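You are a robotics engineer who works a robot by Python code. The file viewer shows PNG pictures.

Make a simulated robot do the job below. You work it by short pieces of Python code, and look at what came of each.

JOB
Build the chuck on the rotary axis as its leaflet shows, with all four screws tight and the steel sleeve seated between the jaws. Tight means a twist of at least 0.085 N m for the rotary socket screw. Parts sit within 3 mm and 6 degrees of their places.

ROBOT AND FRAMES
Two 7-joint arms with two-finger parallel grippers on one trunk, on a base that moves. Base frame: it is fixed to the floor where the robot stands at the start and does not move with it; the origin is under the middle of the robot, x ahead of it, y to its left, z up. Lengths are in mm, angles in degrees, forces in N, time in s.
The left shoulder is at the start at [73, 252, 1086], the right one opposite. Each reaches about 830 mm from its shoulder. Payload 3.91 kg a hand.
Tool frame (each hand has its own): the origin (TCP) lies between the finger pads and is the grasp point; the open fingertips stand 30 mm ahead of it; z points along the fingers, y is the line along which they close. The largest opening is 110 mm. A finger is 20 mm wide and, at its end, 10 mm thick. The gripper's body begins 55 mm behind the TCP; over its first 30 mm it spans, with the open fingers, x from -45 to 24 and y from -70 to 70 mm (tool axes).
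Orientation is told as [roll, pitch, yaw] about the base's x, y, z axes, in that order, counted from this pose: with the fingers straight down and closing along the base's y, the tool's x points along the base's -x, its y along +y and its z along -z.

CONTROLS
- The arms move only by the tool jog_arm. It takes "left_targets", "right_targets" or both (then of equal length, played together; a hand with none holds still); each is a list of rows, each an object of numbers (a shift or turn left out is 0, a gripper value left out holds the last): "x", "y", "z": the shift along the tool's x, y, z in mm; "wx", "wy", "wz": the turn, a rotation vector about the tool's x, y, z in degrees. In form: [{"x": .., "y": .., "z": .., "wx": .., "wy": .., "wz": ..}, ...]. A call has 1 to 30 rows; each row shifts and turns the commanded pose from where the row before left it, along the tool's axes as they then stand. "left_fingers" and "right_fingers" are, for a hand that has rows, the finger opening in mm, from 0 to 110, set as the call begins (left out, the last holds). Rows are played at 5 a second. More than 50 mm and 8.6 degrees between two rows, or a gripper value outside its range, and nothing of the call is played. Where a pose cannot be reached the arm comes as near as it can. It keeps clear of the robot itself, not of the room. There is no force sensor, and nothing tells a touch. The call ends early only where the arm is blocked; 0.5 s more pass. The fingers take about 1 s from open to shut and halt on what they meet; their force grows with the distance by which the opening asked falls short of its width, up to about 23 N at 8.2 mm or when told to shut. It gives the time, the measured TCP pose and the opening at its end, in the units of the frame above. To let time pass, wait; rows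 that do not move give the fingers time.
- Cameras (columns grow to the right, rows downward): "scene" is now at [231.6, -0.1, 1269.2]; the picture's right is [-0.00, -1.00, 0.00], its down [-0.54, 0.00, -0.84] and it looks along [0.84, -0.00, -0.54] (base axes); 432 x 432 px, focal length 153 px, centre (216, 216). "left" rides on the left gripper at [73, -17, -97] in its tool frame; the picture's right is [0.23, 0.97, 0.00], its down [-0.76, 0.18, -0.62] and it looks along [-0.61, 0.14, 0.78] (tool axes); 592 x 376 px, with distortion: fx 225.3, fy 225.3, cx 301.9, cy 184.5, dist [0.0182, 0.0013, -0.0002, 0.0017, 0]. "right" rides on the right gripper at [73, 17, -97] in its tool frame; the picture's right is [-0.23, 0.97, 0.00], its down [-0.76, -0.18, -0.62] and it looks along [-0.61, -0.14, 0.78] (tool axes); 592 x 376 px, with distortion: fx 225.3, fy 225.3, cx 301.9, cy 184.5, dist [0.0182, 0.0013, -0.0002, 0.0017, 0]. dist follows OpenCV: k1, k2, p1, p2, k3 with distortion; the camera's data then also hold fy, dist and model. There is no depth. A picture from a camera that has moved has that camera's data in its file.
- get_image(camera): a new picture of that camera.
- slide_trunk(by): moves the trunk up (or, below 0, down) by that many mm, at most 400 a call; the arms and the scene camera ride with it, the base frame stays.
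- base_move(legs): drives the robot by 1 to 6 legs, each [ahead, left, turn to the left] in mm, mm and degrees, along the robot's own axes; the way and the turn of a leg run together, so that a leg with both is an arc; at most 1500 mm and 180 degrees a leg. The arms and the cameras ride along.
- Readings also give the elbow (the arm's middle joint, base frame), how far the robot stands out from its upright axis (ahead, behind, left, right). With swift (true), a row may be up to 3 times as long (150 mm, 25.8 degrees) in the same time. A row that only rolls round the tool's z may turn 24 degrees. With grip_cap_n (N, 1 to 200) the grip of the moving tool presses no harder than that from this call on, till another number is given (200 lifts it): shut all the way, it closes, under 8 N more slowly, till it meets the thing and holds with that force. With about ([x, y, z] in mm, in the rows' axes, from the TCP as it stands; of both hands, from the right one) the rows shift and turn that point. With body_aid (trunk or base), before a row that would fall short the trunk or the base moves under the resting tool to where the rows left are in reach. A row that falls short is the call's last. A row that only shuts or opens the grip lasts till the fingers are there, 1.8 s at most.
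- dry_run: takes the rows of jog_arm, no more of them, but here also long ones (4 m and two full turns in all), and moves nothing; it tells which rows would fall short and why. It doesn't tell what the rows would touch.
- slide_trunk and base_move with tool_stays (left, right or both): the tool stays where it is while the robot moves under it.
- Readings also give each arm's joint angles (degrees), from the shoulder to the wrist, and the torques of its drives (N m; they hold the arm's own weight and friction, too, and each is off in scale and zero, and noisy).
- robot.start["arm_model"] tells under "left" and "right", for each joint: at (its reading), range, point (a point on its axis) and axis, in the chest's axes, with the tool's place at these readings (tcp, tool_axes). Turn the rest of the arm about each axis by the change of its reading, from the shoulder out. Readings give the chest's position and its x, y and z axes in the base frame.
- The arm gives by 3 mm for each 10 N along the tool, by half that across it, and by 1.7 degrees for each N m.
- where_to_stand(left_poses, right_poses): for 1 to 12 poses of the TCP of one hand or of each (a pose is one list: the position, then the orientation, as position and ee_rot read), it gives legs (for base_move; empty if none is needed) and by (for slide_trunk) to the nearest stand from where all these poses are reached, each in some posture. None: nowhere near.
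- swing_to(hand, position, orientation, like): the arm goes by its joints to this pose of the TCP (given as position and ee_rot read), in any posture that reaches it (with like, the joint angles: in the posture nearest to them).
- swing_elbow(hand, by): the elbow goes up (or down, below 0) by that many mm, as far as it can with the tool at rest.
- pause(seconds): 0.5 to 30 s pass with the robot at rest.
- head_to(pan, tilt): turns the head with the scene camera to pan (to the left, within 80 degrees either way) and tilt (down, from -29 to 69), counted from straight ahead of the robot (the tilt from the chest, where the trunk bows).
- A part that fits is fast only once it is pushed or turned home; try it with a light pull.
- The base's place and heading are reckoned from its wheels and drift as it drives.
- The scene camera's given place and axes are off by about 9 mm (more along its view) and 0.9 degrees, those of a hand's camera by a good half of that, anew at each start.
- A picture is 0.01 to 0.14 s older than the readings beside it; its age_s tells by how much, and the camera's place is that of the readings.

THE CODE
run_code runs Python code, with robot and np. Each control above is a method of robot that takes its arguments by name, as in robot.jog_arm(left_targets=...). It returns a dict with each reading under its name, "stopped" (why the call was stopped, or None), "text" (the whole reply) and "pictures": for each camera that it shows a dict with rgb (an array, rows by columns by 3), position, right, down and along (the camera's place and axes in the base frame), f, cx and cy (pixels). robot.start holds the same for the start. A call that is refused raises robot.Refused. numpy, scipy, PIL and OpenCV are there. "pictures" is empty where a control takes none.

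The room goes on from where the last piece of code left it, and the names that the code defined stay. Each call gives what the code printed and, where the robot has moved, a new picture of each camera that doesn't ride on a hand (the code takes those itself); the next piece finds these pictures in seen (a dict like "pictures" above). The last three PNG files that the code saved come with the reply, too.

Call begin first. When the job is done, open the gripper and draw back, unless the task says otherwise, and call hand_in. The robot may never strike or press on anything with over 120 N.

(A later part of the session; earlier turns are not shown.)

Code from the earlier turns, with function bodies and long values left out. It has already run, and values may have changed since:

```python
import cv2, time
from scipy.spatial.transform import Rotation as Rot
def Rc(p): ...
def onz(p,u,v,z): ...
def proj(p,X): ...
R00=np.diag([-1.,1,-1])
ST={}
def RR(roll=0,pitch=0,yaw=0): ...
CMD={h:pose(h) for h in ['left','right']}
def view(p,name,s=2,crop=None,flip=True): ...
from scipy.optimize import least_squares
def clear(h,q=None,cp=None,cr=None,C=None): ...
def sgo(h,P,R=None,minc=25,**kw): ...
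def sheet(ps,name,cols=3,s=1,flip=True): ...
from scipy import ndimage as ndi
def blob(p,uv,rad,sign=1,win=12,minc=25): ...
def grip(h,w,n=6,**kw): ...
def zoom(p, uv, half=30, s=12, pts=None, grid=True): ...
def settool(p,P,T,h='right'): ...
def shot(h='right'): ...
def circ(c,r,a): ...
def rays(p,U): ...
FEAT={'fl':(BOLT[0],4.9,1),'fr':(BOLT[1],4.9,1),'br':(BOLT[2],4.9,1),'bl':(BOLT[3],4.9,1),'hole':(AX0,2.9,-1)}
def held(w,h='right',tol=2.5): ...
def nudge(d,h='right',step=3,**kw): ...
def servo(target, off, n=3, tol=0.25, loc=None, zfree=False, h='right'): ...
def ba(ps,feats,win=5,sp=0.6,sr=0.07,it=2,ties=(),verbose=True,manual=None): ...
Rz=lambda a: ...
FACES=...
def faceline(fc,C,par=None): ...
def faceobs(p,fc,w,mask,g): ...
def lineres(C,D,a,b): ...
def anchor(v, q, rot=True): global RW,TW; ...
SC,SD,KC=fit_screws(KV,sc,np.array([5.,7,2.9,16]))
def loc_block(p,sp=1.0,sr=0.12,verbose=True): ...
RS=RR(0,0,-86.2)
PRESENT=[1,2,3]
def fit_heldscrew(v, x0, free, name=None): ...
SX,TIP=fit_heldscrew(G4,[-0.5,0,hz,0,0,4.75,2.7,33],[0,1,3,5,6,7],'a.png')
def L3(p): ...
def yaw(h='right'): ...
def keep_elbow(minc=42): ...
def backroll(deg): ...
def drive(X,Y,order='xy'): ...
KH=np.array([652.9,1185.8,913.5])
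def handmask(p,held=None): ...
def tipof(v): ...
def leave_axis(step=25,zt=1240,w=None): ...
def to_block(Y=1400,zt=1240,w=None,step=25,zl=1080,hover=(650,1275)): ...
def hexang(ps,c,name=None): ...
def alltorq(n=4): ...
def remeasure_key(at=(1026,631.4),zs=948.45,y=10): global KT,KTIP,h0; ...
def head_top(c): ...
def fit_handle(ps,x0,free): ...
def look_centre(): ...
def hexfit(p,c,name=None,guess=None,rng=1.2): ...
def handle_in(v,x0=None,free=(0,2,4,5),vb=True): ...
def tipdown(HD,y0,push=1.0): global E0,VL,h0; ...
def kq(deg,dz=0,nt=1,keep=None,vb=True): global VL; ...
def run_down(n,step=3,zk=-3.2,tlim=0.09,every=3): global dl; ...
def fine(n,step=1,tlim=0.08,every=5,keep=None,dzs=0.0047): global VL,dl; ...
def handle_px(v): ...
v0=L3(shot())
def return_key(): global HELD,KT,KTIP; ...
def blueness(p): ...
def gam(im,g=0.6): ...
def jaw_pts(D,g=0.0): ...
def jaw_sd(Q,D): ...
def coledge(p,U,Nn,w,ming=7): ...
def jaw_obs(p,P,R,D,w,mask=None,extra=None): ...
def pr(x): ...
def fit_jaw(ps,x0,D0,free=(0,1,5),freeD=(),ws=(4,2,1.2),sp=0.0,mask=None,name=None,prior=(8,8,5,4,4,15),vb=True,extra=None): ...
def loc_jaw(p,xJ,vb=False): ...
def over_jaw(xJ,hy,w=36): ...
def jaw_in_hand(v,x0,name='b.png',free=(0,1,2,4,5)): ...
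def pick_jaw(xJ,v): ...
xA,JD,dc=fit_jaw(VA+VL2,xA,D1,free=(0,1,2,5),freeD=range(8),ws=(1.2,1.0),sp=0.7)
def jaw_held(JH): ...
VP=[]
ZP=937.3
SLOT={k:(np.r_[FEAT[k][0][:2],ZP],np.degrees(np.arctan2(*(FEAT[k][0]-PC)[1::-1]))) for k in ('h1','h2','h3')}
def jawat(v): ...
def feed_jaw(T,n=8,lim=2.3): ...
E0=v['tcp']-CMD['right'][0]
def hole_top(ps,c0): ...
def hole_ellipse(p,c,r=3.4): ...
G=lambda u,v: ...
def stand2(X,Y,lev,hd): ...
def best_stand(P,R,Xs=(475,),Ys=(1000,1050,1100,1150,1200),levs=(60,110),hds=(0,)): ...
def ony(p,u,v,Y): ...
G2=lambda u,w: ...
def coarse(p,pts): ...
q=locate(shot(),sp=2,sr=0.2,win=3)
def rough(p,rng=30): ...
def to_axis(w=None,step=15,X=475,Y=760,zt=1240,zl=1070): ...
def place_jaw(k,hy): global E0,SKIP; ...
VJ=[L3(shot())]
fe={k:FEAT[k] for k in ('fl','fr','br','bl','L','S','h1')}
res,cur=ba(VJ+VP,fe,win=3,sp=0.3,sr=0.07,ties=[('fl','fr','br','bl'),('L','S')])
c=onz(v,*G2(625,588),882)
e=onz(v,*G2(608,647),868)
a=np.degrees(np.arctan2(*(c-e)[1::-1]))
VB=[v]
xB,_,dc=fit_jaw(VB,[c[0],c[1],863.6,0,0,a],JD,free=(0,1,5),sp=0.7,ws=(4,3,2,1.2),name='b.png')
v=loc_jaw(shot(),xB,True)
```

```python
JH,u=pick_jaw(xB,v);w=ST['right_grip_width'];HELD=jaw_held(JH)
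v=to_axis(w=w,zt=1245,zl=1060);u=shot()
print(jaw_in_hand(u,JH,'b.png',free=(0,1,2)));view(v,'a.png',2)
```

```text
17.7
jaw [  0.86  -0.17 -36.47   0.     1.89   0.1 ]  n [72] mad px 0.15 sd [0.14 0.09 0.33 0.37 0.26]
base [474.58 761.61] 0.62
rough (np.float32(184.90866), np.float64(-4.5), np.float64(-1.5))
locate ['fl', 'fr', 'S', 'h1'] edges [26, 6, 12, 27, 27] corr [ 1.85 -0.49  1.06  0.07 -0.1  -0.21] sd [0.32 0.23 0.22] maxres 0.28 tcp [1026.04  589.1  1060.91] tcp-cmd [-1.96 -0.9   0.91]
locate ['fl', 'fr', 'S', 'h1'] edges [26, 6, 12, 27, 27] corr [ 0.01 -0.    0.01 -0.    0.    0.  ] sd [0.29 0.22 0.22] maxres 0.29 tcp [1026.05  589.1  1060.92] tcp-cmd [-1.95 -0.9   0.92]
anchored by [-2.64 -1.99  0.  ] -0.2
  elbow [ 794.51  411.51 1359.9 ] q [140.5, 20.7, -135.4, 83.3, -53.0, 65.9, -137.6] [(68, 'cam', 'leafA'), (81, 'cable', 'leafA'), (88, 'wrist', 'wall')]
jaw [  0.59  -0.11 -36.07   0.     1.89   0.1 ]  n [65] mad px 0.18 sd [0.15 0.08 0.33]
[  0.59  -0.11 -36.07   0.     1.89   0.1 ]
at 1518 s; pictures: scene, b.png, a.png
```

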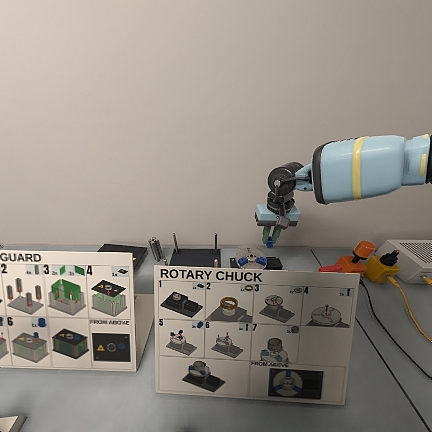

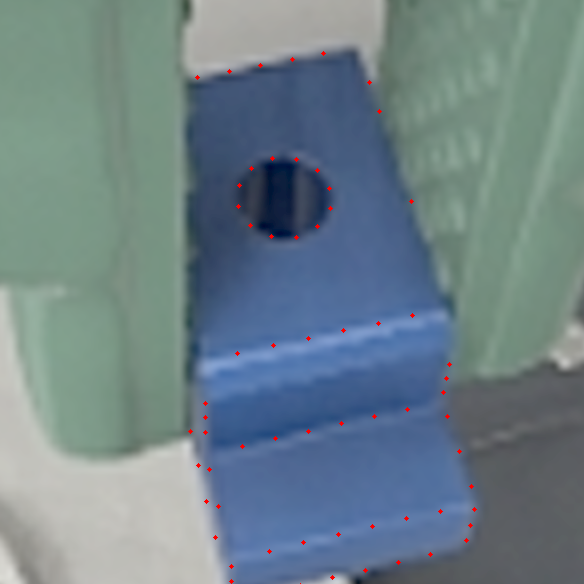

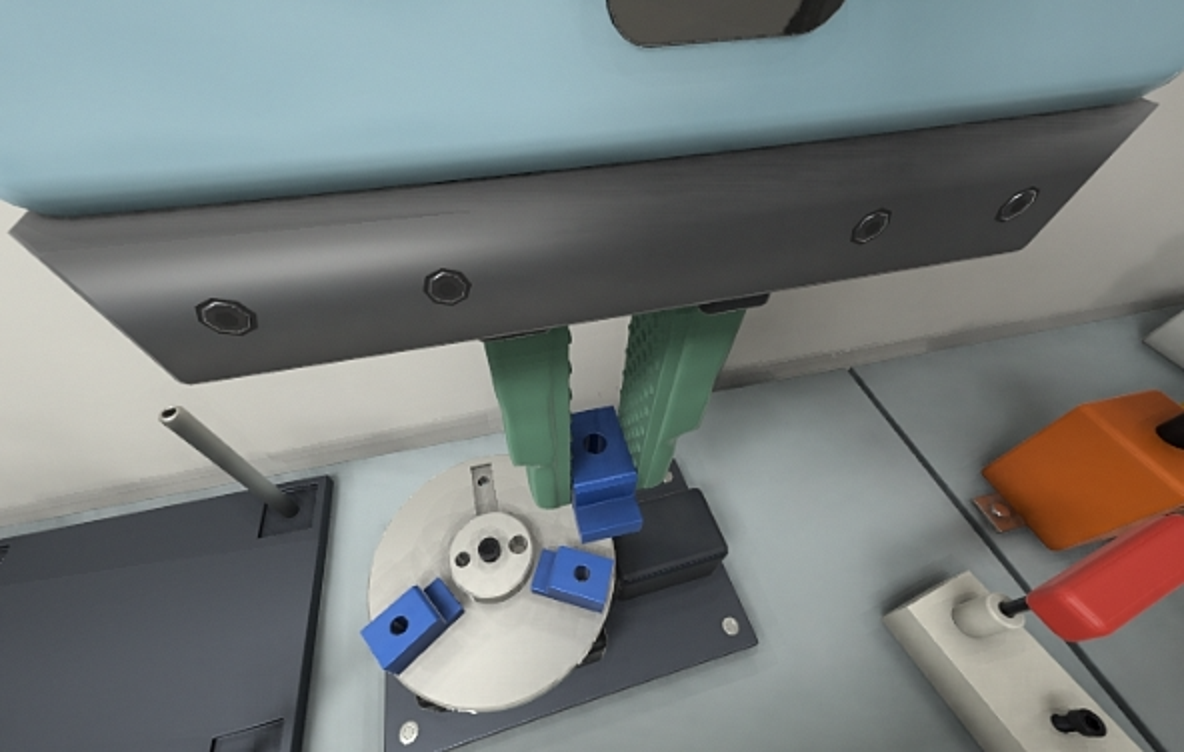

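```python
JH=jaw_in_hand(u,[0.8,0,-36.0,0,0,0],None,free=(0,1));HELD=jaw_held(JH)
v=place_jaw('h1',SLOT['h1'][1]);view(v,'a.png',3)
```

```text
jaw [  1.   -0.1 -36.    0.    0.    0. ]  n [66] mad px 0.24 sd [0.05 0.05]
   point [1081.04  633.58  968.28] error [ -0.19  -0.83 -18.98]
   point [1081.09  632.48  950.11] error [-0.24  0.27 -0.81]
tilt/yaw err [-0.08  0.02  0.08] [0.09 0.09 0.16 0.04 0.06 0.04]
   point [1080.83  631.95  950.72] error [ 0.02  0.8  -8.42]
   point [1080.92  632.31  941.76] error [-0.07  0.44  0.54]
   point [1080.73  632.78  941.79] error [ 0.12 -0.03  0.51]
jaw [-0.14 -0.02  4.51] lag [-0.08 -0.04  0.92] 17.7 (33, 'wrist', 'wall')
jaw [0.03 1.39 3.37] lag [0.02 1.39 0.68] 17.7 (33, 'wrist', 'wall')
jaw [0.07 1.08 3.36] lag [0.01 1.31 1.57] 17.7 (33, 'wrist', 'wall')
jaw [0.07 1.08 3.35] lag [0.05 1.63 2.46] 17.7 (33, 'wrist', 'wall')
at 1528 s; pictures: scene, a.png
```

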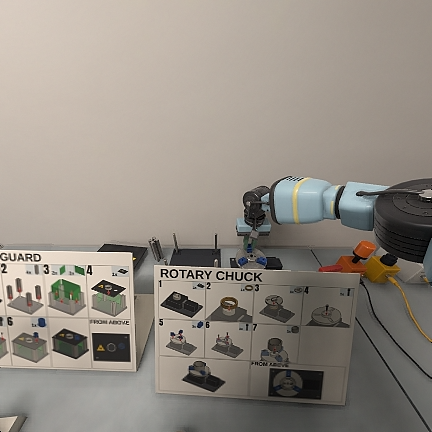

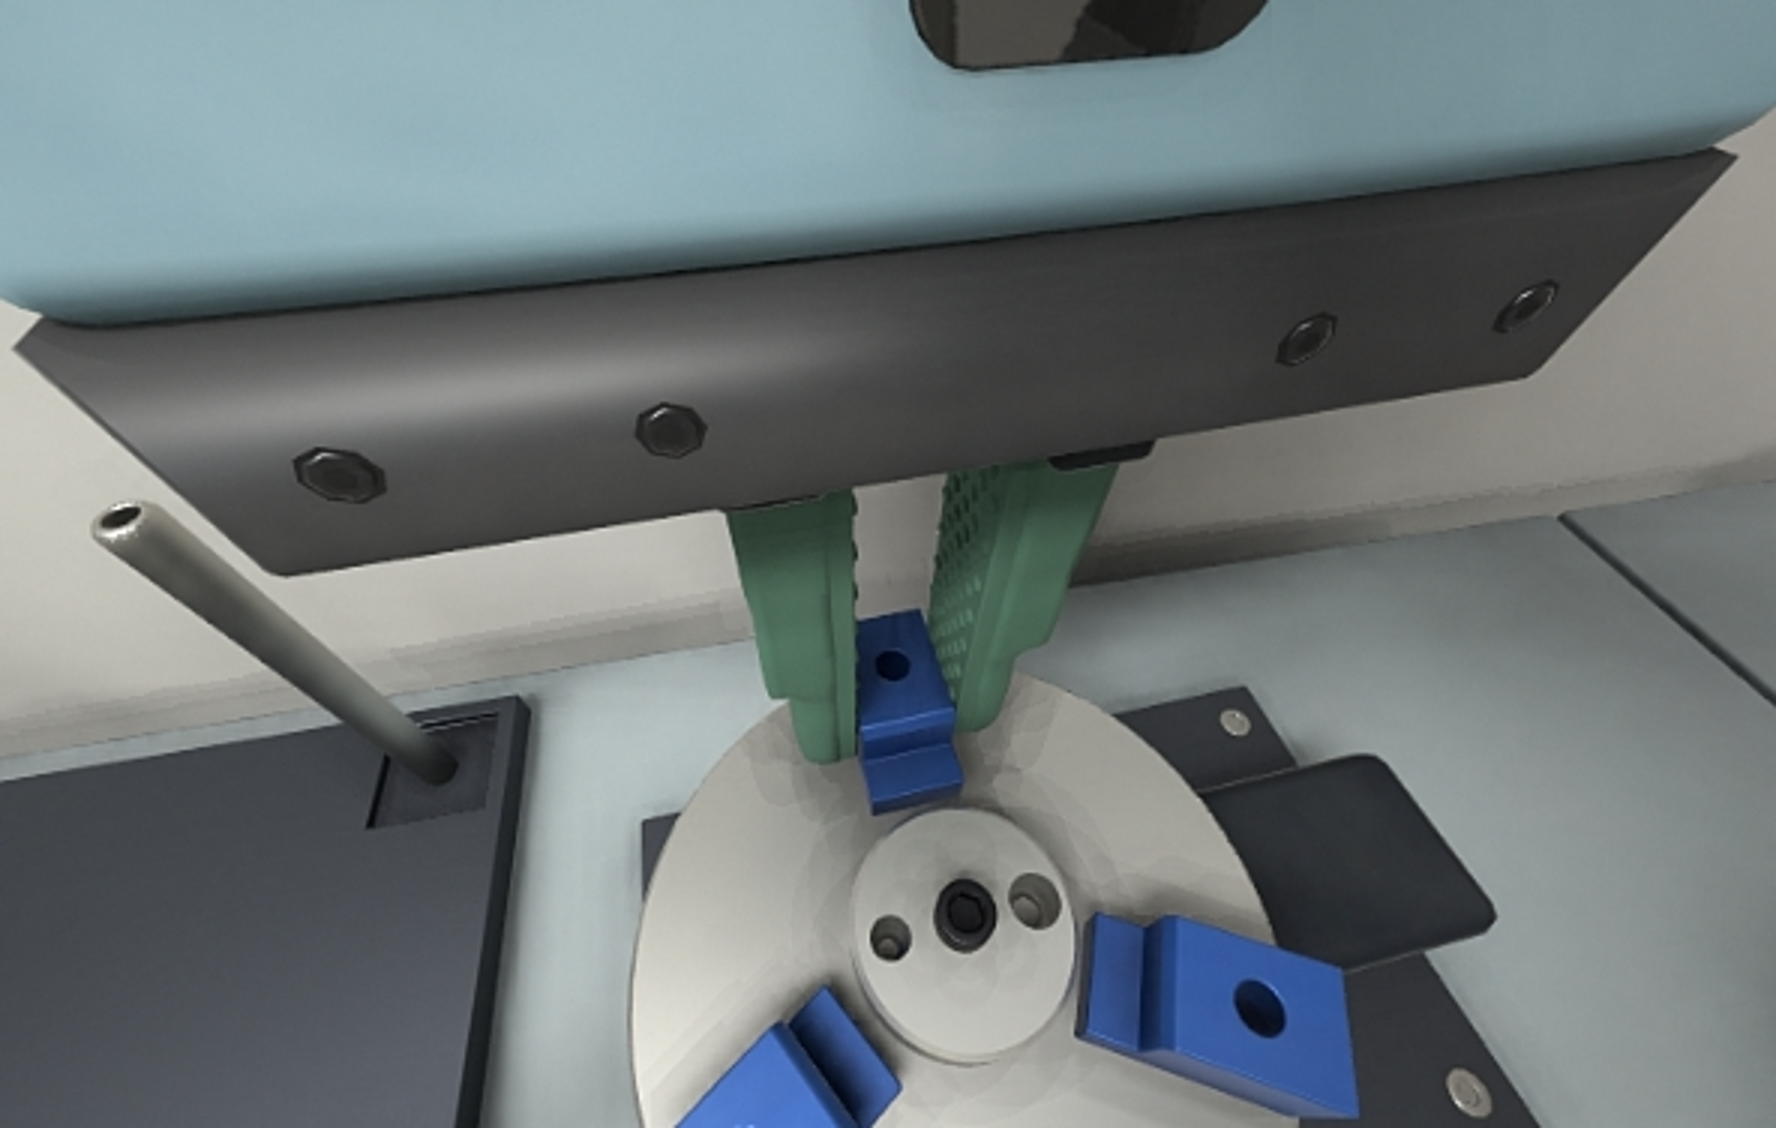

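```python
T=SLOT['h1'][0];nudge([0,0,1.2],step=1)
for i in range(8):
    e=T-jawat(v);nudge([*np.clip(0.6*e[:2],-0.4,0.4),0],step=1);v=L3(shot());print(jawat(v)-T,v['tcp']-CMD['right'][0]-E0)
    if jawat(v)[2]-T[2]<2.6: break
if jawat(v)[2]-T[2]<2.6: v=feed_jaw(T,7)
view(v,'a.png',2)
```

```text
[0.09 0.67 3.33] [0.13 1.6  1.24]
[0.09 0.65 3.31] [0.19 1.97 1.22]
[-0.03 -0.83  1.75] [ 0.2   0.96 -0.34]
jaw [-0.01 -0.55  1.27] lag [0.17 0.92 0.08] 17.7 (33, 'wrist', 'wall')
jaw [-0.1  -0.56  0.36] lag [0.07 0.63 0.07] 17.7 (33, 'wrist', 'wall')
jaw [ 0.07 -0.06  0.37] lag [0.17 0.86 0.98] 17.7 (33, 'wrist', 'wall')
jaw [ 0.04 -0.06  0.35] lag [0.15 0.85 1.86] 17.7 (33, 'wrist', 'wall')
jaw [ 0.04 -0.06  0.32] lag [0.17 0.82 2.73] 17.7 (33, 'wrist', 'wall')
at 1532 s; pictures: scene, a.png
```

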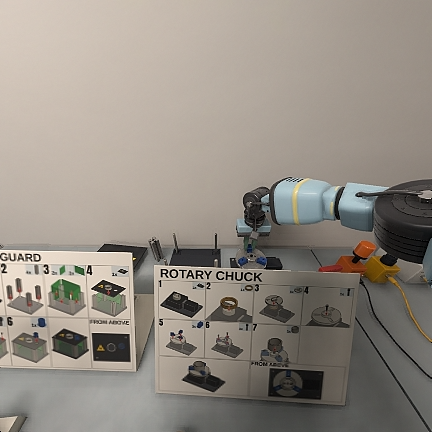

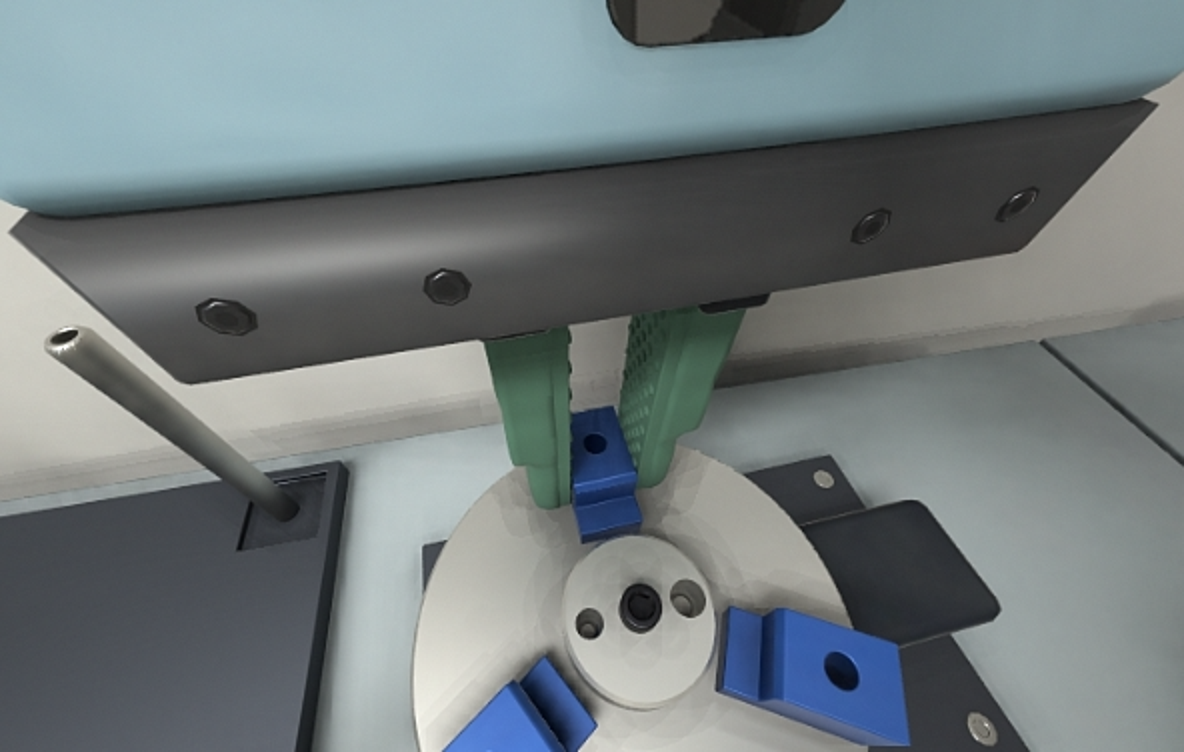

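```python
nudge([0,0.4,2.0],step=1);print(grip('right',30));HELD=None;FEAT.pop('h1');SKIP=[]
nudge([0,0,8],step=2);nudge([0,0,32],step=8);keep_elbow();VK=[L3(shot())]
for P,y in (([1085,660,1020],20),([1060,610,1010],-40),([1035,605,1010],-90),([1025,600,1015],-140)):
    sgo('right',P,RR(0,0,y),quiet=True,step=15,minc=12);keep_elbow();VK.append(L3(shot()))
def inview(p,X,m=14):
    U=proj(p,X)[0];return m<U[0]<592-m and m<U[1]<376-m and not handmask(p)[int(U[1])-5:int(U[1])+6,int(U[0])-5:int(U[0])+6].any()
BORE={};JP={}
for k in ('h1','h2','h3'):
    c=SLOT[k][0]+[0,0,18.7];ps=[p for p in VK+(VJ if k!='h1' else []) if inview(p,c)];BORE[k]=hole_top(ps,c)
    JP[k],_,_=fit_jaw(ps,[*SLOT[k][0],0,0,SLOT[k][1]],JD,free=range(6))
cc=np.mean(list(BORE.values()),0);print(cc,[np.linalg.norm(b-cc).round(2) for b in BORE.values()]);sheet(VK,'a.png',3)
```

```text
30.4
   [1081.01  632.73  956.  ] 3.27
   [1080.94  632.69  956.  ] 3.37
   [1080.71  632.8   956.  ] 3.28
hole top [1080.62  632.88  956.81] [0.06 0.06 0.12]
jaw [1080.52  632.99  938.65    0.16   -0.62    1.9 ]  n [87, 88, 90] mad px 0.21 sd [0.07 0.05 0.19 0.19 0.32 0.15]
   [1017.72  594.03  956.  ] 3.34
   [1017.61  593.96  956.  ] 3.27
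   [1017.42  594.22  956.  ] 3.43
   [1017.66  594.1   956.  ] 3.32
   [1017.64  593.97  956.  ] 3.46
   [1017.44  593.89  956.  ] 3.31
   [1017.54  594.02  956.  ] 3.47
hole top [1017.6   594.1   956.27] [0.12 0.02 0.17 0.08 0.1  0.13 0.11]
jaw [1017.73  594.31  937.79   -0.03    0.55 -118.5 ]  n [80, 86, 77, 77, 71, 71, 73] mad px 0.2 sd [0.03 0.04 0.07 0.12 0.19 0.1 ]
   [1015.53  667.95  956.  ] 3.49
   [1016.09  668.1   956.  ] 3.51
   [1015.63  668.04  956.  ] 3.34
   [1015.27  668.06  956.  ] 3.53
hole top [1015.61  668.05  955.93] [0.13 0.42 0.04 0.34]
jaw [1015.86  667.92  937.38   -0.52    0.68  121.09]  n [71, 83, 71, 74] mad px 0.29 sd [0.06 0.05 0.07 0.2  0.21 0.14]
[1037.95  631.68  956.34] [np.float64(42.7), np.float64(42.73), np.float64(42.68)]
at 1545 s; pictures: scene, a.png
```

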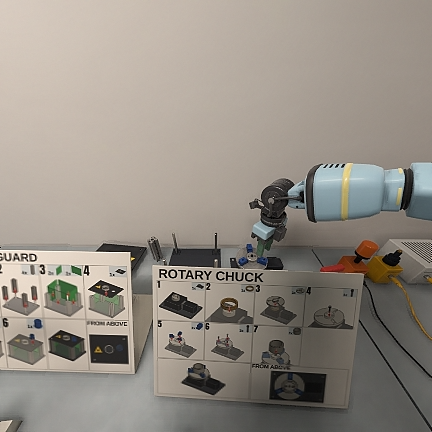

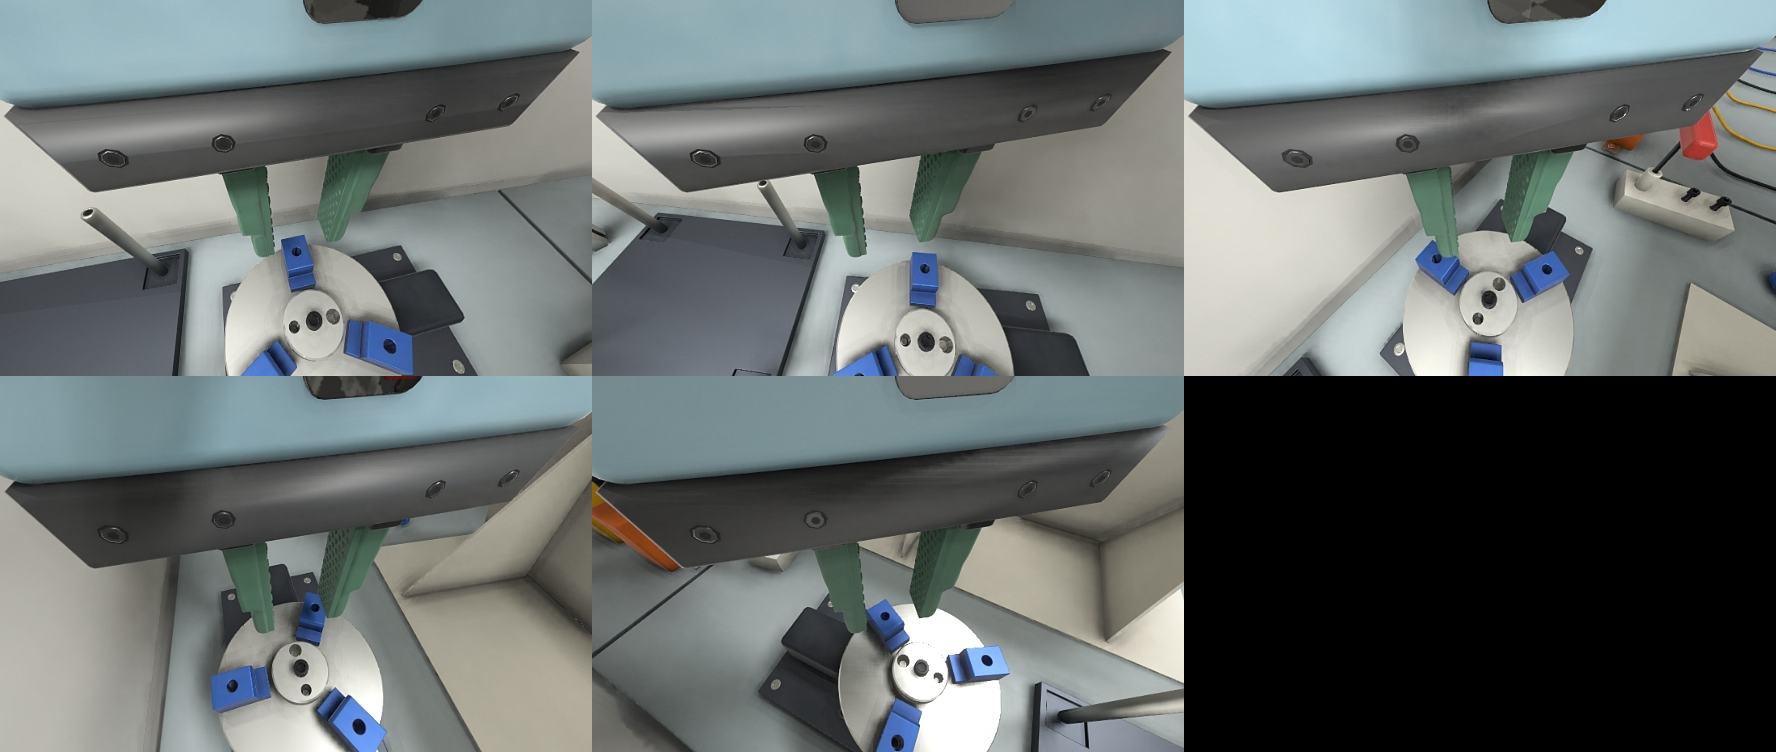

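```python
BORE={'h1':np.array([1080.8,632.8,956.1]),'h2':np.array([1017.6,594.05,956.1]),'h3':np.array([1015.58,668.03,956.0])}
JP={k:np.r_[BORE[k]-[0,0,JD[4]],0,0,a] for k,a in (('h1',1.7),('h2',-118.45),('h3',121.45))}
HEADS={}   # bore name -> height of the screw's top
def L4(p,vb=False,sp=1.5,sr=0.12,win=3):
    mask=handmask(p,HELD);g=p['rgb'].astype('f4').mean(2);q=p;x=np.zeros(6);a=np.radians(np.arange(0,360,30))
    mk=lambda x:settool(p,p['tcp']+x[:3],Rot.from_rotvec(x[3:],degrees=True).as_matrix()@p['T'])
    for it in range(3):
        ob=[];m2=mask.astype('u1');mj=np.zeros_like(m2)
        for k,z in HEADS.items(): cv2.fillConvexPoly(m2,cv2.convexHull(proj(q,np.r_[circ(BORE[k],6,a),circ(np.r_[BORE[k][:2],z+1],6,a)]).astype(np.int32)),1)
        for k in JP:
            P,R=pr(JP[k]);cv2.fillConvexPoly(mj,cv2.convexHull(proj(q,P+np.array([[u,v,z] for u in (JD[2],JD[0]) for v in (-10,10) for z in (0,JD[4] if u>0 else 10)])@R.T).astype(np.int32)),1)
        mj=(mj|m2)>0
        for n,(Xf,r,sg) in FEAT.items():
            if n in SKIP or (Xf-q['position'])@q['along']<20: continue
            uv=proj(q,Xf)[0]
            if not(7<uv[0]<584 and 7<uv[1]<368) or mj[int(uv[1])-3:int(uv[1])+4,int(uv[0])-3:int(uv[0])+4].any(): continue
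            d=Xf-q['position'];c=(q['position']+d*(937.3-q['position'][2])/d[2])
            if Xf[2]<900 and np.linalg.norm(c[:2]-cc[:2])<60: continue
            c=blob(q,uv,r*225/np.linalg.norm(d),sg,win+1 if it==0 else 2.5)
            if c is not None: ob.append((n,Xf,c))
        E=[(fc,rays(q,U)@Rc(q)) for fc in FACES for U in [faceobs(q,fc,win if it==0 else 1.5,mj,g)] if len(U)>2]
        J=[]
        for k in JP:
            P,R=pr(JP[k]);Ej,Nn,ok=jaw_obs(q,P,R,JD,(win,1.8,1.2)[it],m2>0);J.append(((P+jaw_pts(JD)[0]@R.T)[ok],Ej[ok],Nn[ok]))
        X,Ej,Nn=[np.concatenate(z) for z in zip(*J)]
        def f(x):
            q=mk(x);C=q['position'];R=Rc(q)
            return np.concatenate([(proj(q,Xf)[0]-c)/0.2 for n,Xf,c in ob]+[((proj(q,X)-Ej)*Nn).sum(1)/0.6 if len(X) else []]+[lineres(C,D@R.T,*faceline(fc,C))/0.6 for fc,D in E]+[x[:3]/sp,x[3:]/sr])
        s=least_squares(f,x,loss='soft_l1' if it==0 else 'cauchy',f_scale=1.5 if it==0 else 1.0);x=s.x;q=mk(x)
    q['sd']=np.sqrt(np.diag(np.linalg.inv(s.jac.T@s.jac)));q['nfeat']=len(ob)+len(X)//25
    if vb: print('L4',[o[0] for o in ob],len(X),[len(D) for fc,D in E],'corr',x,'sd',q['sd'][:3],'mad',np.median(np.abs(s.fun)).round(2))
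    return q
for p in VK+VJ[1:]: L4(p,True) if p in VK else None
backroll(130)
q=to_block(Y=1400,zt=1240,hover=(650,1275));view(q,'a.png',2);print(PRESENT,RS if 'RS' in globals() else None)
```

```text
L4 ['br', 'S'] 192 [12, 5, 11, 19, 27] corr [-0.15  0.01  0.23  0.   -0.02  0.02] sd [0.1  0.08 0.14] mad 0.22
Traceback (most recent call last):
  File "code188", line 33, in <module>
    for p in VK+VJ[1:]: L4(p,True) if p in VK else None
                                      ^^^^^^^
ValueError: The truth value of an array with more than one element is ambiguous. Use a.any() or a.all()
at 1545 s; pictures: none, as the robot has not moved
```

```python
for p in VK: L4(p,True)
def L3(p): return L4(p)
def loc_block_any(v):
    # coarse search, then the usual fit
    g=ndi.gaussian_filter(v['rgb'].astype('f4').mean(2),1.0);best=None
    for dx in np.arange(-24,25,1.5):
        for dy in np.arange(-24,25,1.5):
            q=dict(v,position=v['position']+[dx,dy,0]);X=np.array([SC[j]-[0,0,3 if j in PRESENT else SD[3]] for j in range(4)]+[KH+[0,0,-25]])
            U=proj(q,X[:4]).round().astype(int);W=proj(q,np.r_[X[:4]+[14,0,-10],X[:4]-[14,0,10],X[:1]+[0,16,-10]]).round().astype(int)
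            sc=g[W[:,1].clip(0,375),W[:,0].clip(0,591)].mean()-g[U[:,1].clip(0,375),U[:,0].clip(0,591)].mean()
            if best is None or sc>best[0]: best=(sc,dx,dy)
    print('coarse',best);return settool(v,v['tcp']+[best[1],best[2],0],v['T'])
def to_block(Y=1400,zt=1240,w=None,step=25,zl=1080,hover=(650,1275)):
    leave_axis(step,zt,w);drive(265,Y,'xy')
    sgo('right',[hover[0],hover[1],zl],RR(0,0,0),quiet=True,step=step);v=shot();q=loc_block(loc_block_any(v),sp=3,sr=0.1)
    q=loc_block(settool(v,q['tcp'],q['T']),sp=2,sr=0.1)
    if np.linalg.norm(q['tcp']-v['tcp'])>20: raise RuntimeError('block not located')
    anchor(v,q,rot=False);return q
backroll(130)
q=to_block(Y=1400,zt=1240,hover=(650,1275));view(q,'a.png',2);print(PRESENT)
```

```text
L4 ['br', 'S'] 192 [12, 5, 11, 19, 27] corr [-0.15  0.01  0.23  0.   -0.02  0.02] sd [0.1  0.08 0.14] mad 0.22
L4 ['br', 'S'] 123 [15, 13, 5, 24, 27] corr [-0.04  0.02  0.16 -0.01  0.    0.  ] sd [0.12 0.1  0.23] mad 0.18
L4 ['fr', 'L', 'S'] 183 [12, 14, 6] corr [-0.04 -0.01  0.18  0.03 -0.01 -0.  ] sd [0.1  0.1  0.21] mad 0.32
L4 ['fr', 'S'] 231 [3, 7, 6] corr [ 0.1   0.03  0.57  0.08  0.04 -0.09] sd [0.14 0.11 0.2 ] mad 0.39
L4 ['br', 'S'] 197 [16, 11, 9, 8] corr [ 0.9   0.08  0.27 -0.01  0.56  0.62] sd [0.19 0.1  0.23] mad 0.38
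base [ 270.56 1409.39] 0.22
coarse (np.float32(157.71994), np.float64(-9.0), np.float64(7.5))
block [1, 2, 3] [0] corr [ 0.79 -1.07 -0.15  0.03  0.01 -0.24] mad 0.29 tcp [ 641.04 1282.74 1080.81]
block [1, 2, 3] [0] corr [ 0.1  -0.09 -0.1   0.03  0.01 -0.08] mad 0.28 tcp [ 641.14 1282.65 1080.71]
anchored by [-8.11  6.33  0.  ] 0
[1, 2, 3]
at 1562 s; pictures: scene, a.png
```

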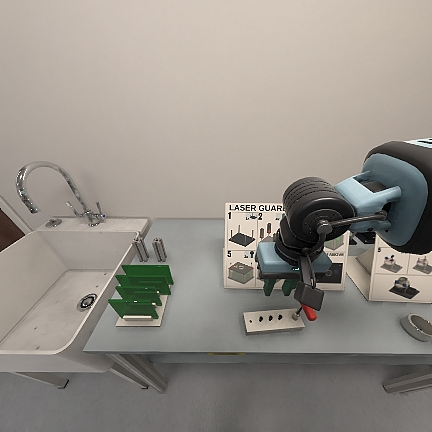

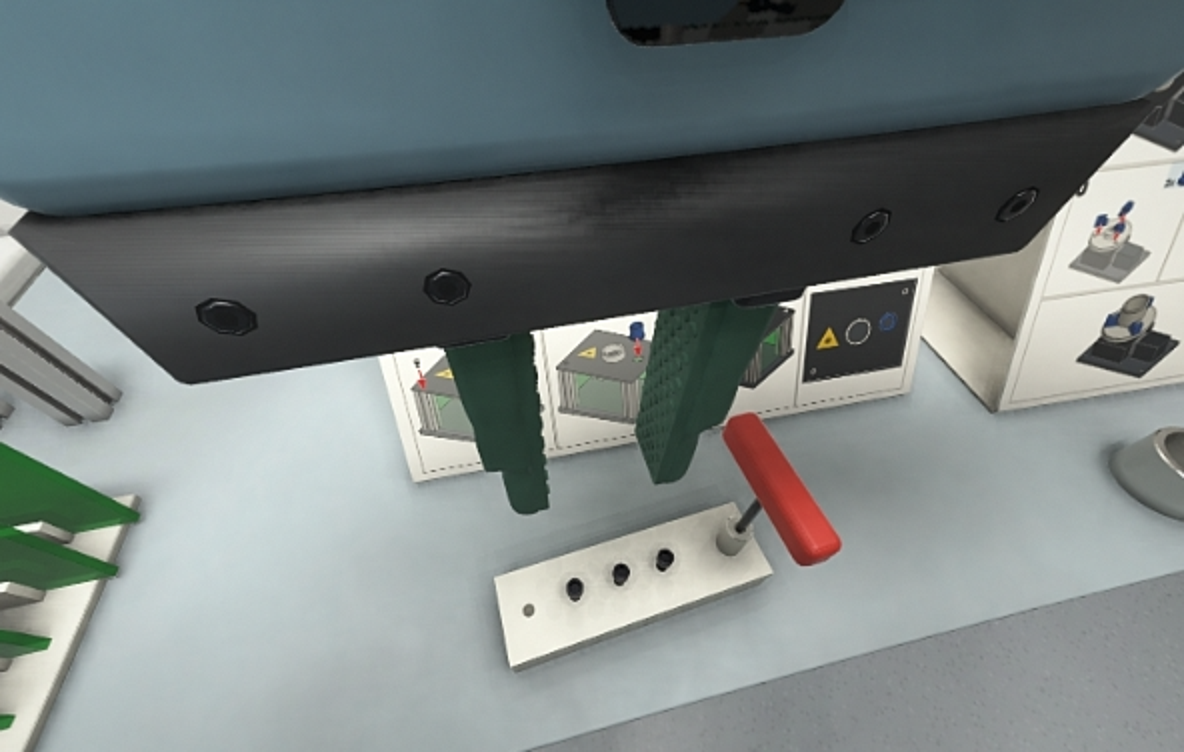

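```python
def pick_screw(j,hy=-86.2):
    global PRESENT,HELD,SXH,STIP
    R=RR(0,0,hy);lb=lambda p:loc_block(p,verbose=False)
    sgo('right',SC[j]+[0,0,75],R,quiet=True,grip=30,minc=8);v=servo(SC[j]+[0,0,42],[0,0,0],2,loc=lb)
    nudge([0,0,-19.5],step=5);v=servo(SC[j]+[0,0,22.5],[0,0,0],4,loc=lb,tol=0.35);print(clear('right')[:2]);V0=v
    print('grip',grip('right',0,8));w=ST['right_grip_width']
    if not 8<w<10: raise RuntimeError('grip')
    for d in (6,12,25): nudge([0,0,d],step=3);held(w,tol=1)
    PRESENT=[k for k in PRESENT if k!=j];u=shot();x0=SX.copy();x0[2]=SC[j][2]-V0['tcp'][2]
    SXH,STIP=fit_heldscrew(u,x0,[0,1,3,4],'b.png');HELD=np.array([[x,y,z] for x in(-6,6) for y in(-6,6) for z in(-56,-20)],float);return u
u=pick_screw(1);view(u,'a.png',2)
```

```text
point [ 646.45 1288.85  981.05] error [ -0.81  -1.41 -33.93]
   point [ 645.45 1286.74  946.44] error [0.2  0.7  0.69]
   point [ 644.82 1286.87  928.16] error [ 0.82  0.57 -0.53]
   point [ 645.71 1287.67  926.7 ] error [-0.07 -0.23  0.93]
   point [ 645.54 1286.71  927.75] error [ 0.11  0.73 -0.12]
   point [ 646.64 1287.68  927.97] error [-1.   -0.24 -0.34]
[(48, 'body', 'keyL'), (59, 'body', 'keyL')]
grip 9.0
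screw [  0.58   0.05 -22.84  -0.13   0.38   4.44   2.92  30.73] tip [  0.37  -0.02 -53.57] n 24 mad px 0.1
at 1577 s; pictures: scene, b.png, a.png
```

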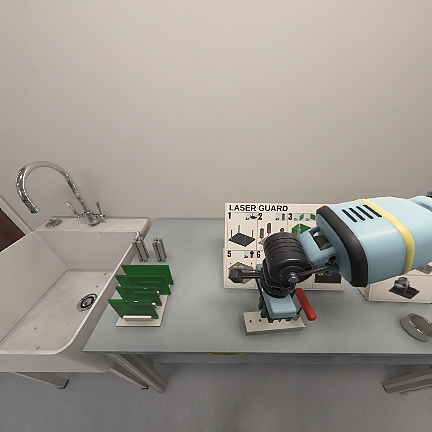

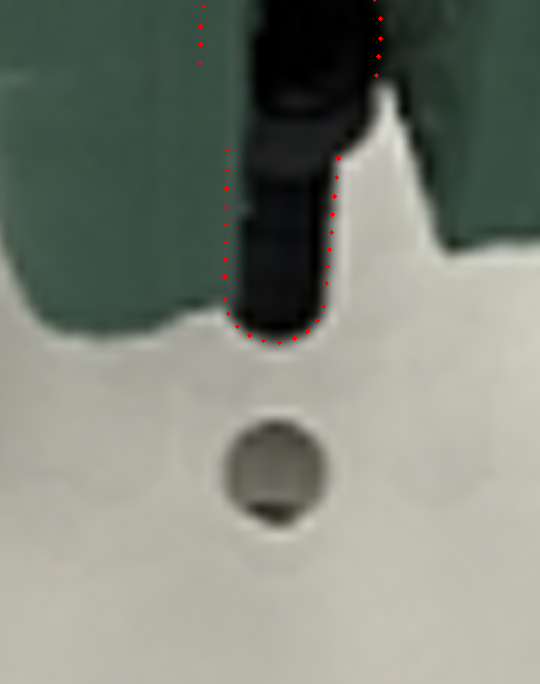

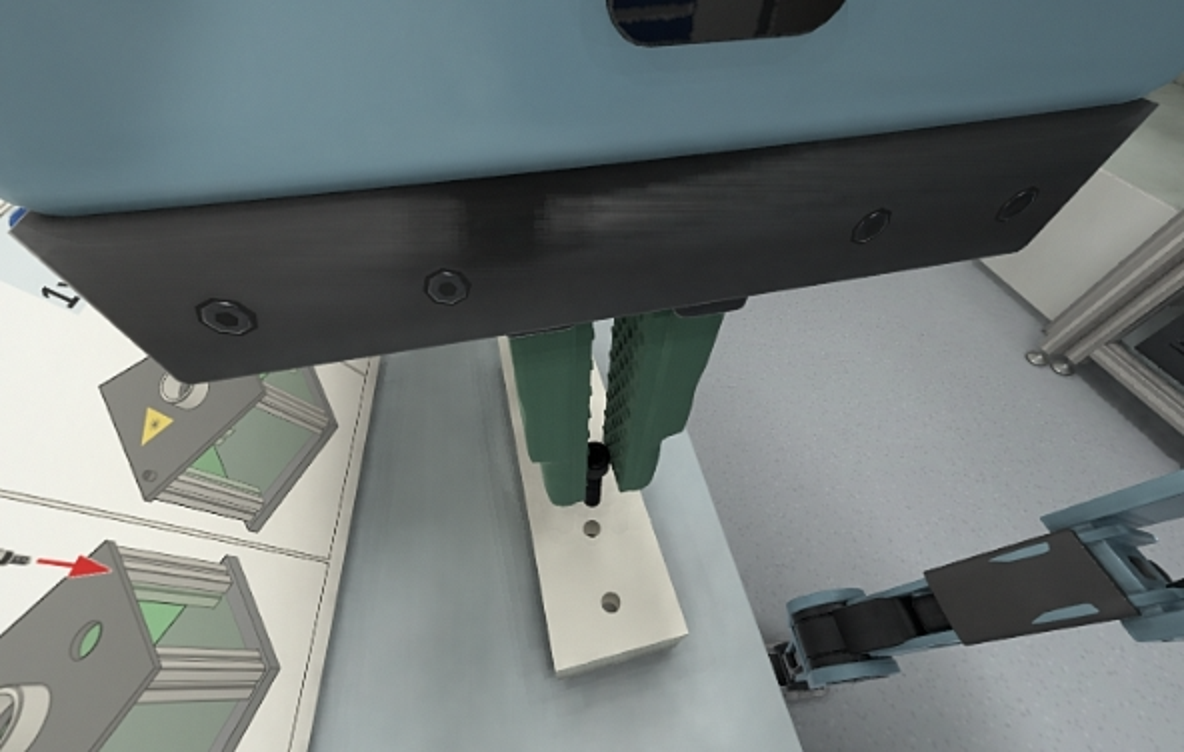

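```python
w=ST['right_grip_width'];v=to_axis(w=w,zt=1250,zl=1075)
def stip(v): return v['tcp']+v['T']@R00@STIP
def insert_screw(k,hy):
    global SXH,STIP,E0
    B=BORE[k];R=RR(0,0,hy);u=shot();SXH,STIP=fit_heldscrew(u,SXH,[0,1,3,4])
    sgo('right',B+[0,0,25]-R@R00@STIP,R,quiet=True,step=10,minc=4);keep_elbow()
    v=servo(B+[0,0,8],STIP,2,loc=L3);v=servo(B+[0,0,2],STIP,7,loc=L3,tol=0.25);E0=v['tcp']-CMD['right'][0]
    for dz in [1,1,1,1,1,2,3,3,3,2,2,1,1,1,1,1,1]:
        e=B-stip(v);nudge([*np.clip(0.5*e[:2],-0.3,0.3),-dz],step=1.5);v=L3(shot());lag=v['tcp']-CMD['right'][0]-E0
        print('tip',stip(v)-B,'lag',lag,'fingertips %.1f'%(v['tcp'][2]-30-B[2]),ST['right_grip_width'])
        if lag[2]>2.0 or v['tcp'][2]-30-B[2]<2.3: break
    return v
v=insert_screw('h3',30);view(v,'a.png',3)
```

```text
base [478.1  762.03] 0.02
rough (np.float32(197.26575), np.float64(3.0), np.float64(-4.5))
locate ['fr', 'br', 'S'] edges [23, 5, 11, 26, 27] corr [ 1.35  0.82  0.09  0.02 -0.14  0.07] sd [0.31 0.28 0.23] maxres 0.13 tcp [1031.14  588.15 1076.17] tcp-cmd [ 3.14 -1.85  1.17]
locate ['fr', 'br', 'S'] edges [23, 5, 11, 26, 27] corr [-0.02  0.01  0.01 -0.   -0.01 -0.  ] sd [0.28 0.27 0.23] maxres 0.12 tcp [1031.11  588.16 1076.19] tcp-cmd [ 3.11 -1.84  1.19]
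anchored by [ 4.33 -3.67  0.  ] 0.07
  elbow [ 800.02  414.01 1366.1 ] q [144.6, 19.4, -135.4, 83.2, -50.2, 67.7, -138.3] [(80, 'cam', 'leafA'), (80, 'wrist', 'wall'), (84, 'fore2', 'wall')]
screw [  0.59  -0.25 -22.84   2.01   2.33   4.44   2.92  30.73] tip [ -0.66   0.83 -53.53] n 18 mad px 0.16
   point [1014.62  668.71  982.21] error [  0.96  -0.68 -18.21]
   point [1015.53  666.86  963.78] error [0.05 1.17 0.22]
   point [1015.56  666.85  963.75] error [ 0.02  1.18 -5.75]
   point [1015.65  668.75  959.25] error [-0.07 -0.72 -1.25]
   point [1015.65  668.74  959.26] error [-0.07 -0.71 -1.26]
   point [1015.94  668.5   959.26] error [-0.36 -0.47 -1.26]
   point [1016.23  668.04  959.09] error [-0.65 -0.01 -1.09]
time_s: 1602.8
left_position: [1232.8, 665.4, 1197.9]
left_ee_rot: [-0.3, -14.7, -30.9]
left_grip_width: 109.9
left_joint angles: [89.2, 112.9, -34.1, 132.3, -64.7, 97.0, -152.7]
left_joint torques: [2.98, 4.2, 2.45, -2.14, -0.23, 0.06, -0.02]
left_elbow: [1029.7, 921.9, 1259.7]
right_position: [1202.1, 62.8, 1011.7]
right_ee_rot: [0.0, -0.4, -0.6]
right_grip_width: 9.0
right_joint angles: [131.4, 15.7, -121.7, 83.8, -65.0, 68.2, -152.7]
right_joint torques: [13.38, -0.03, 3.52, -0.73, -0.06, -0
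Traceback (most recent call last):
  File "code191", line 7, in insert_screw
    v=servo(B+[0,0,8],STIP,2,loc=L3);v=servo(B+[0,0,2],STIP,7,loc=L3,tol=0.25);E0=v['tcp']-CMD['right'][0]
                                       ~~~~~^^^^^^^^^^^^^^^^^^^^^^^^^^^^^^^^^^
  File "code44", line 11, in servo
    nudge(e,h)
    ~~~~~^^^^^
  File "code44", line 2, in nudge
    def nudge(d,h='right',step=3,**kw): return move(h,CMD[h][0]+np.array(d,float),step=step,quiet=True,**kw)
                                               ~~~~^^^^^^^^^^^^^^^^^^^^^^^^^^^^^^^^^^^^^^^^^^^^^^^^^^^^^^^^^
  File "code8", line 13, in move
    print(r['text'][:500]); sync(h); raise RuntimeError('move fell short')
                                     ^^^^^^^^^^^^^^^^^^^^^^^^^^^^^^^^^^^^^
RuntimeError: move fell short
at 1603 s; pictures: scene
```

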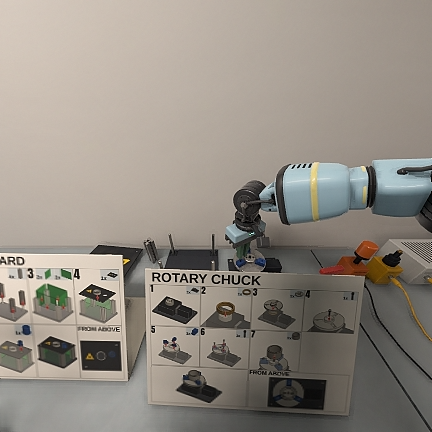

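```python
v0=L3(shot());print(v0['tcp'],stip(v0)-BORE['h3']);nudge([0,0,7],step=2);v=L4(shot(),True);print(v['tcp'],ST['right_grip_width'])
sheet([gam(zoom(p,(296,125),(26,32),12,proj(p,np.r_[circ(BORE['h3'],3.4,np.radians(np.arange(0,360,30))),[stip(p)]]),grid=False)) for p in (v0,v,u)],'a.png',3)
```

```text
[1016.47  667.24 1012.44] [ 0.13 -0.17  2.91]
time_s: 1604.0
left_position: [1233.2, 665.1, 1198.4]
left_ee_rot: [-0.3, -14.9, -30.9]
left_grip_width: 109.9
left_joint angles: [89.2, 112.9, -34.0, 132.2, -64.7, 97.1, -152.7]
left_joint torques: [2.09, 5.04, 2.74, -1.94, -0.31, -0.01, 0.0]
left_elbow: [1029.7, 921.9, 1259.7]
right_position: [1200.3, 62.6, 1012.3]
right_ee_rot: [0.0, 0.0, -0.4]
right_grip_width: 9.0
right_joint angles: [131.5, 15.8, -121.6, 83.9, -64.9, 68.7, -152.7]
right_joint torques: [17.19, 0.11, 6.78, -2.35, 0.02, -0.11
Traceback (most recent call last):
  File "code192", line 1, in <module>
    v0=L3(shot());print(v0['tcp'],stip(v0)-BORE['h3']);nudge([0,0,7],step=2);v=L4(shot(),True);print(v['tcp'],ST['right_grip_width'])
                                                       ~~~~~^^^^^^^^^^^^^^^^
  File "code44", line 2, in nudge
    def nudge(d,h='right',step=3,**kw): return move(h,CMD[h][0]+np.array(d,float),step=step,quiet=True,**kw)
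                                               ~~~~^^^^^^^^^^^^^^^^^^^^^^^^^^^^^^^^^^^^^^^^^^^^^^^^^^^^^^^^^
  File "code8", line 13, in move
    print(r['text'][:500]); sync(h); raise RuntimeError('move fell short')
                                     ^^^^^^^^^^^^^^^^^^^^^^^^^^^^^^^^^^^^^
RuntimeError: move fell short
at 1604 s; pictures: scene
```

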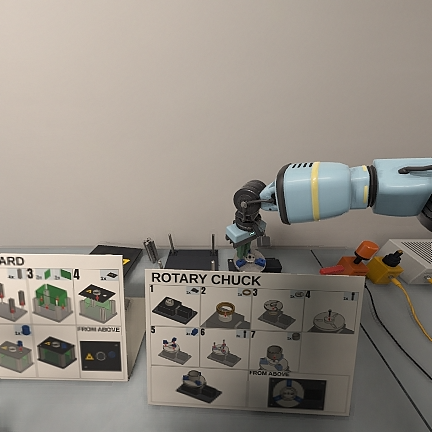

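```python
nudge([0,0,4],step=2);nudge([0,0,3],step=2);v=L4(shot(),True);print(v['tcp'],v['tcp']-CMD['right'][0],ST['right_grip_width'])
sheet([gam(zoom(p,(296,125),(26,32),12,proj(p,np.r_[circ(BORE['h3'],3.4,np.radians(np.arange(0,360,30))),[stip(p)]]),grid=False)) for p in (v0,v,u)],'a.png',3)
```

```text
L4 ['fl', 'br', 'L'] 187 [16, 8, 12, 8, 23, 27] corr [ 0.07  0.81  1.56 -0.   -0.01 -0.02] sd [0.14 0.12 0.16] mad 0.27
[1015.5   666.58 1020.51] [0.11 0.45 1.21] 9.0
at 1605 s; pictures: scene, a.png
```

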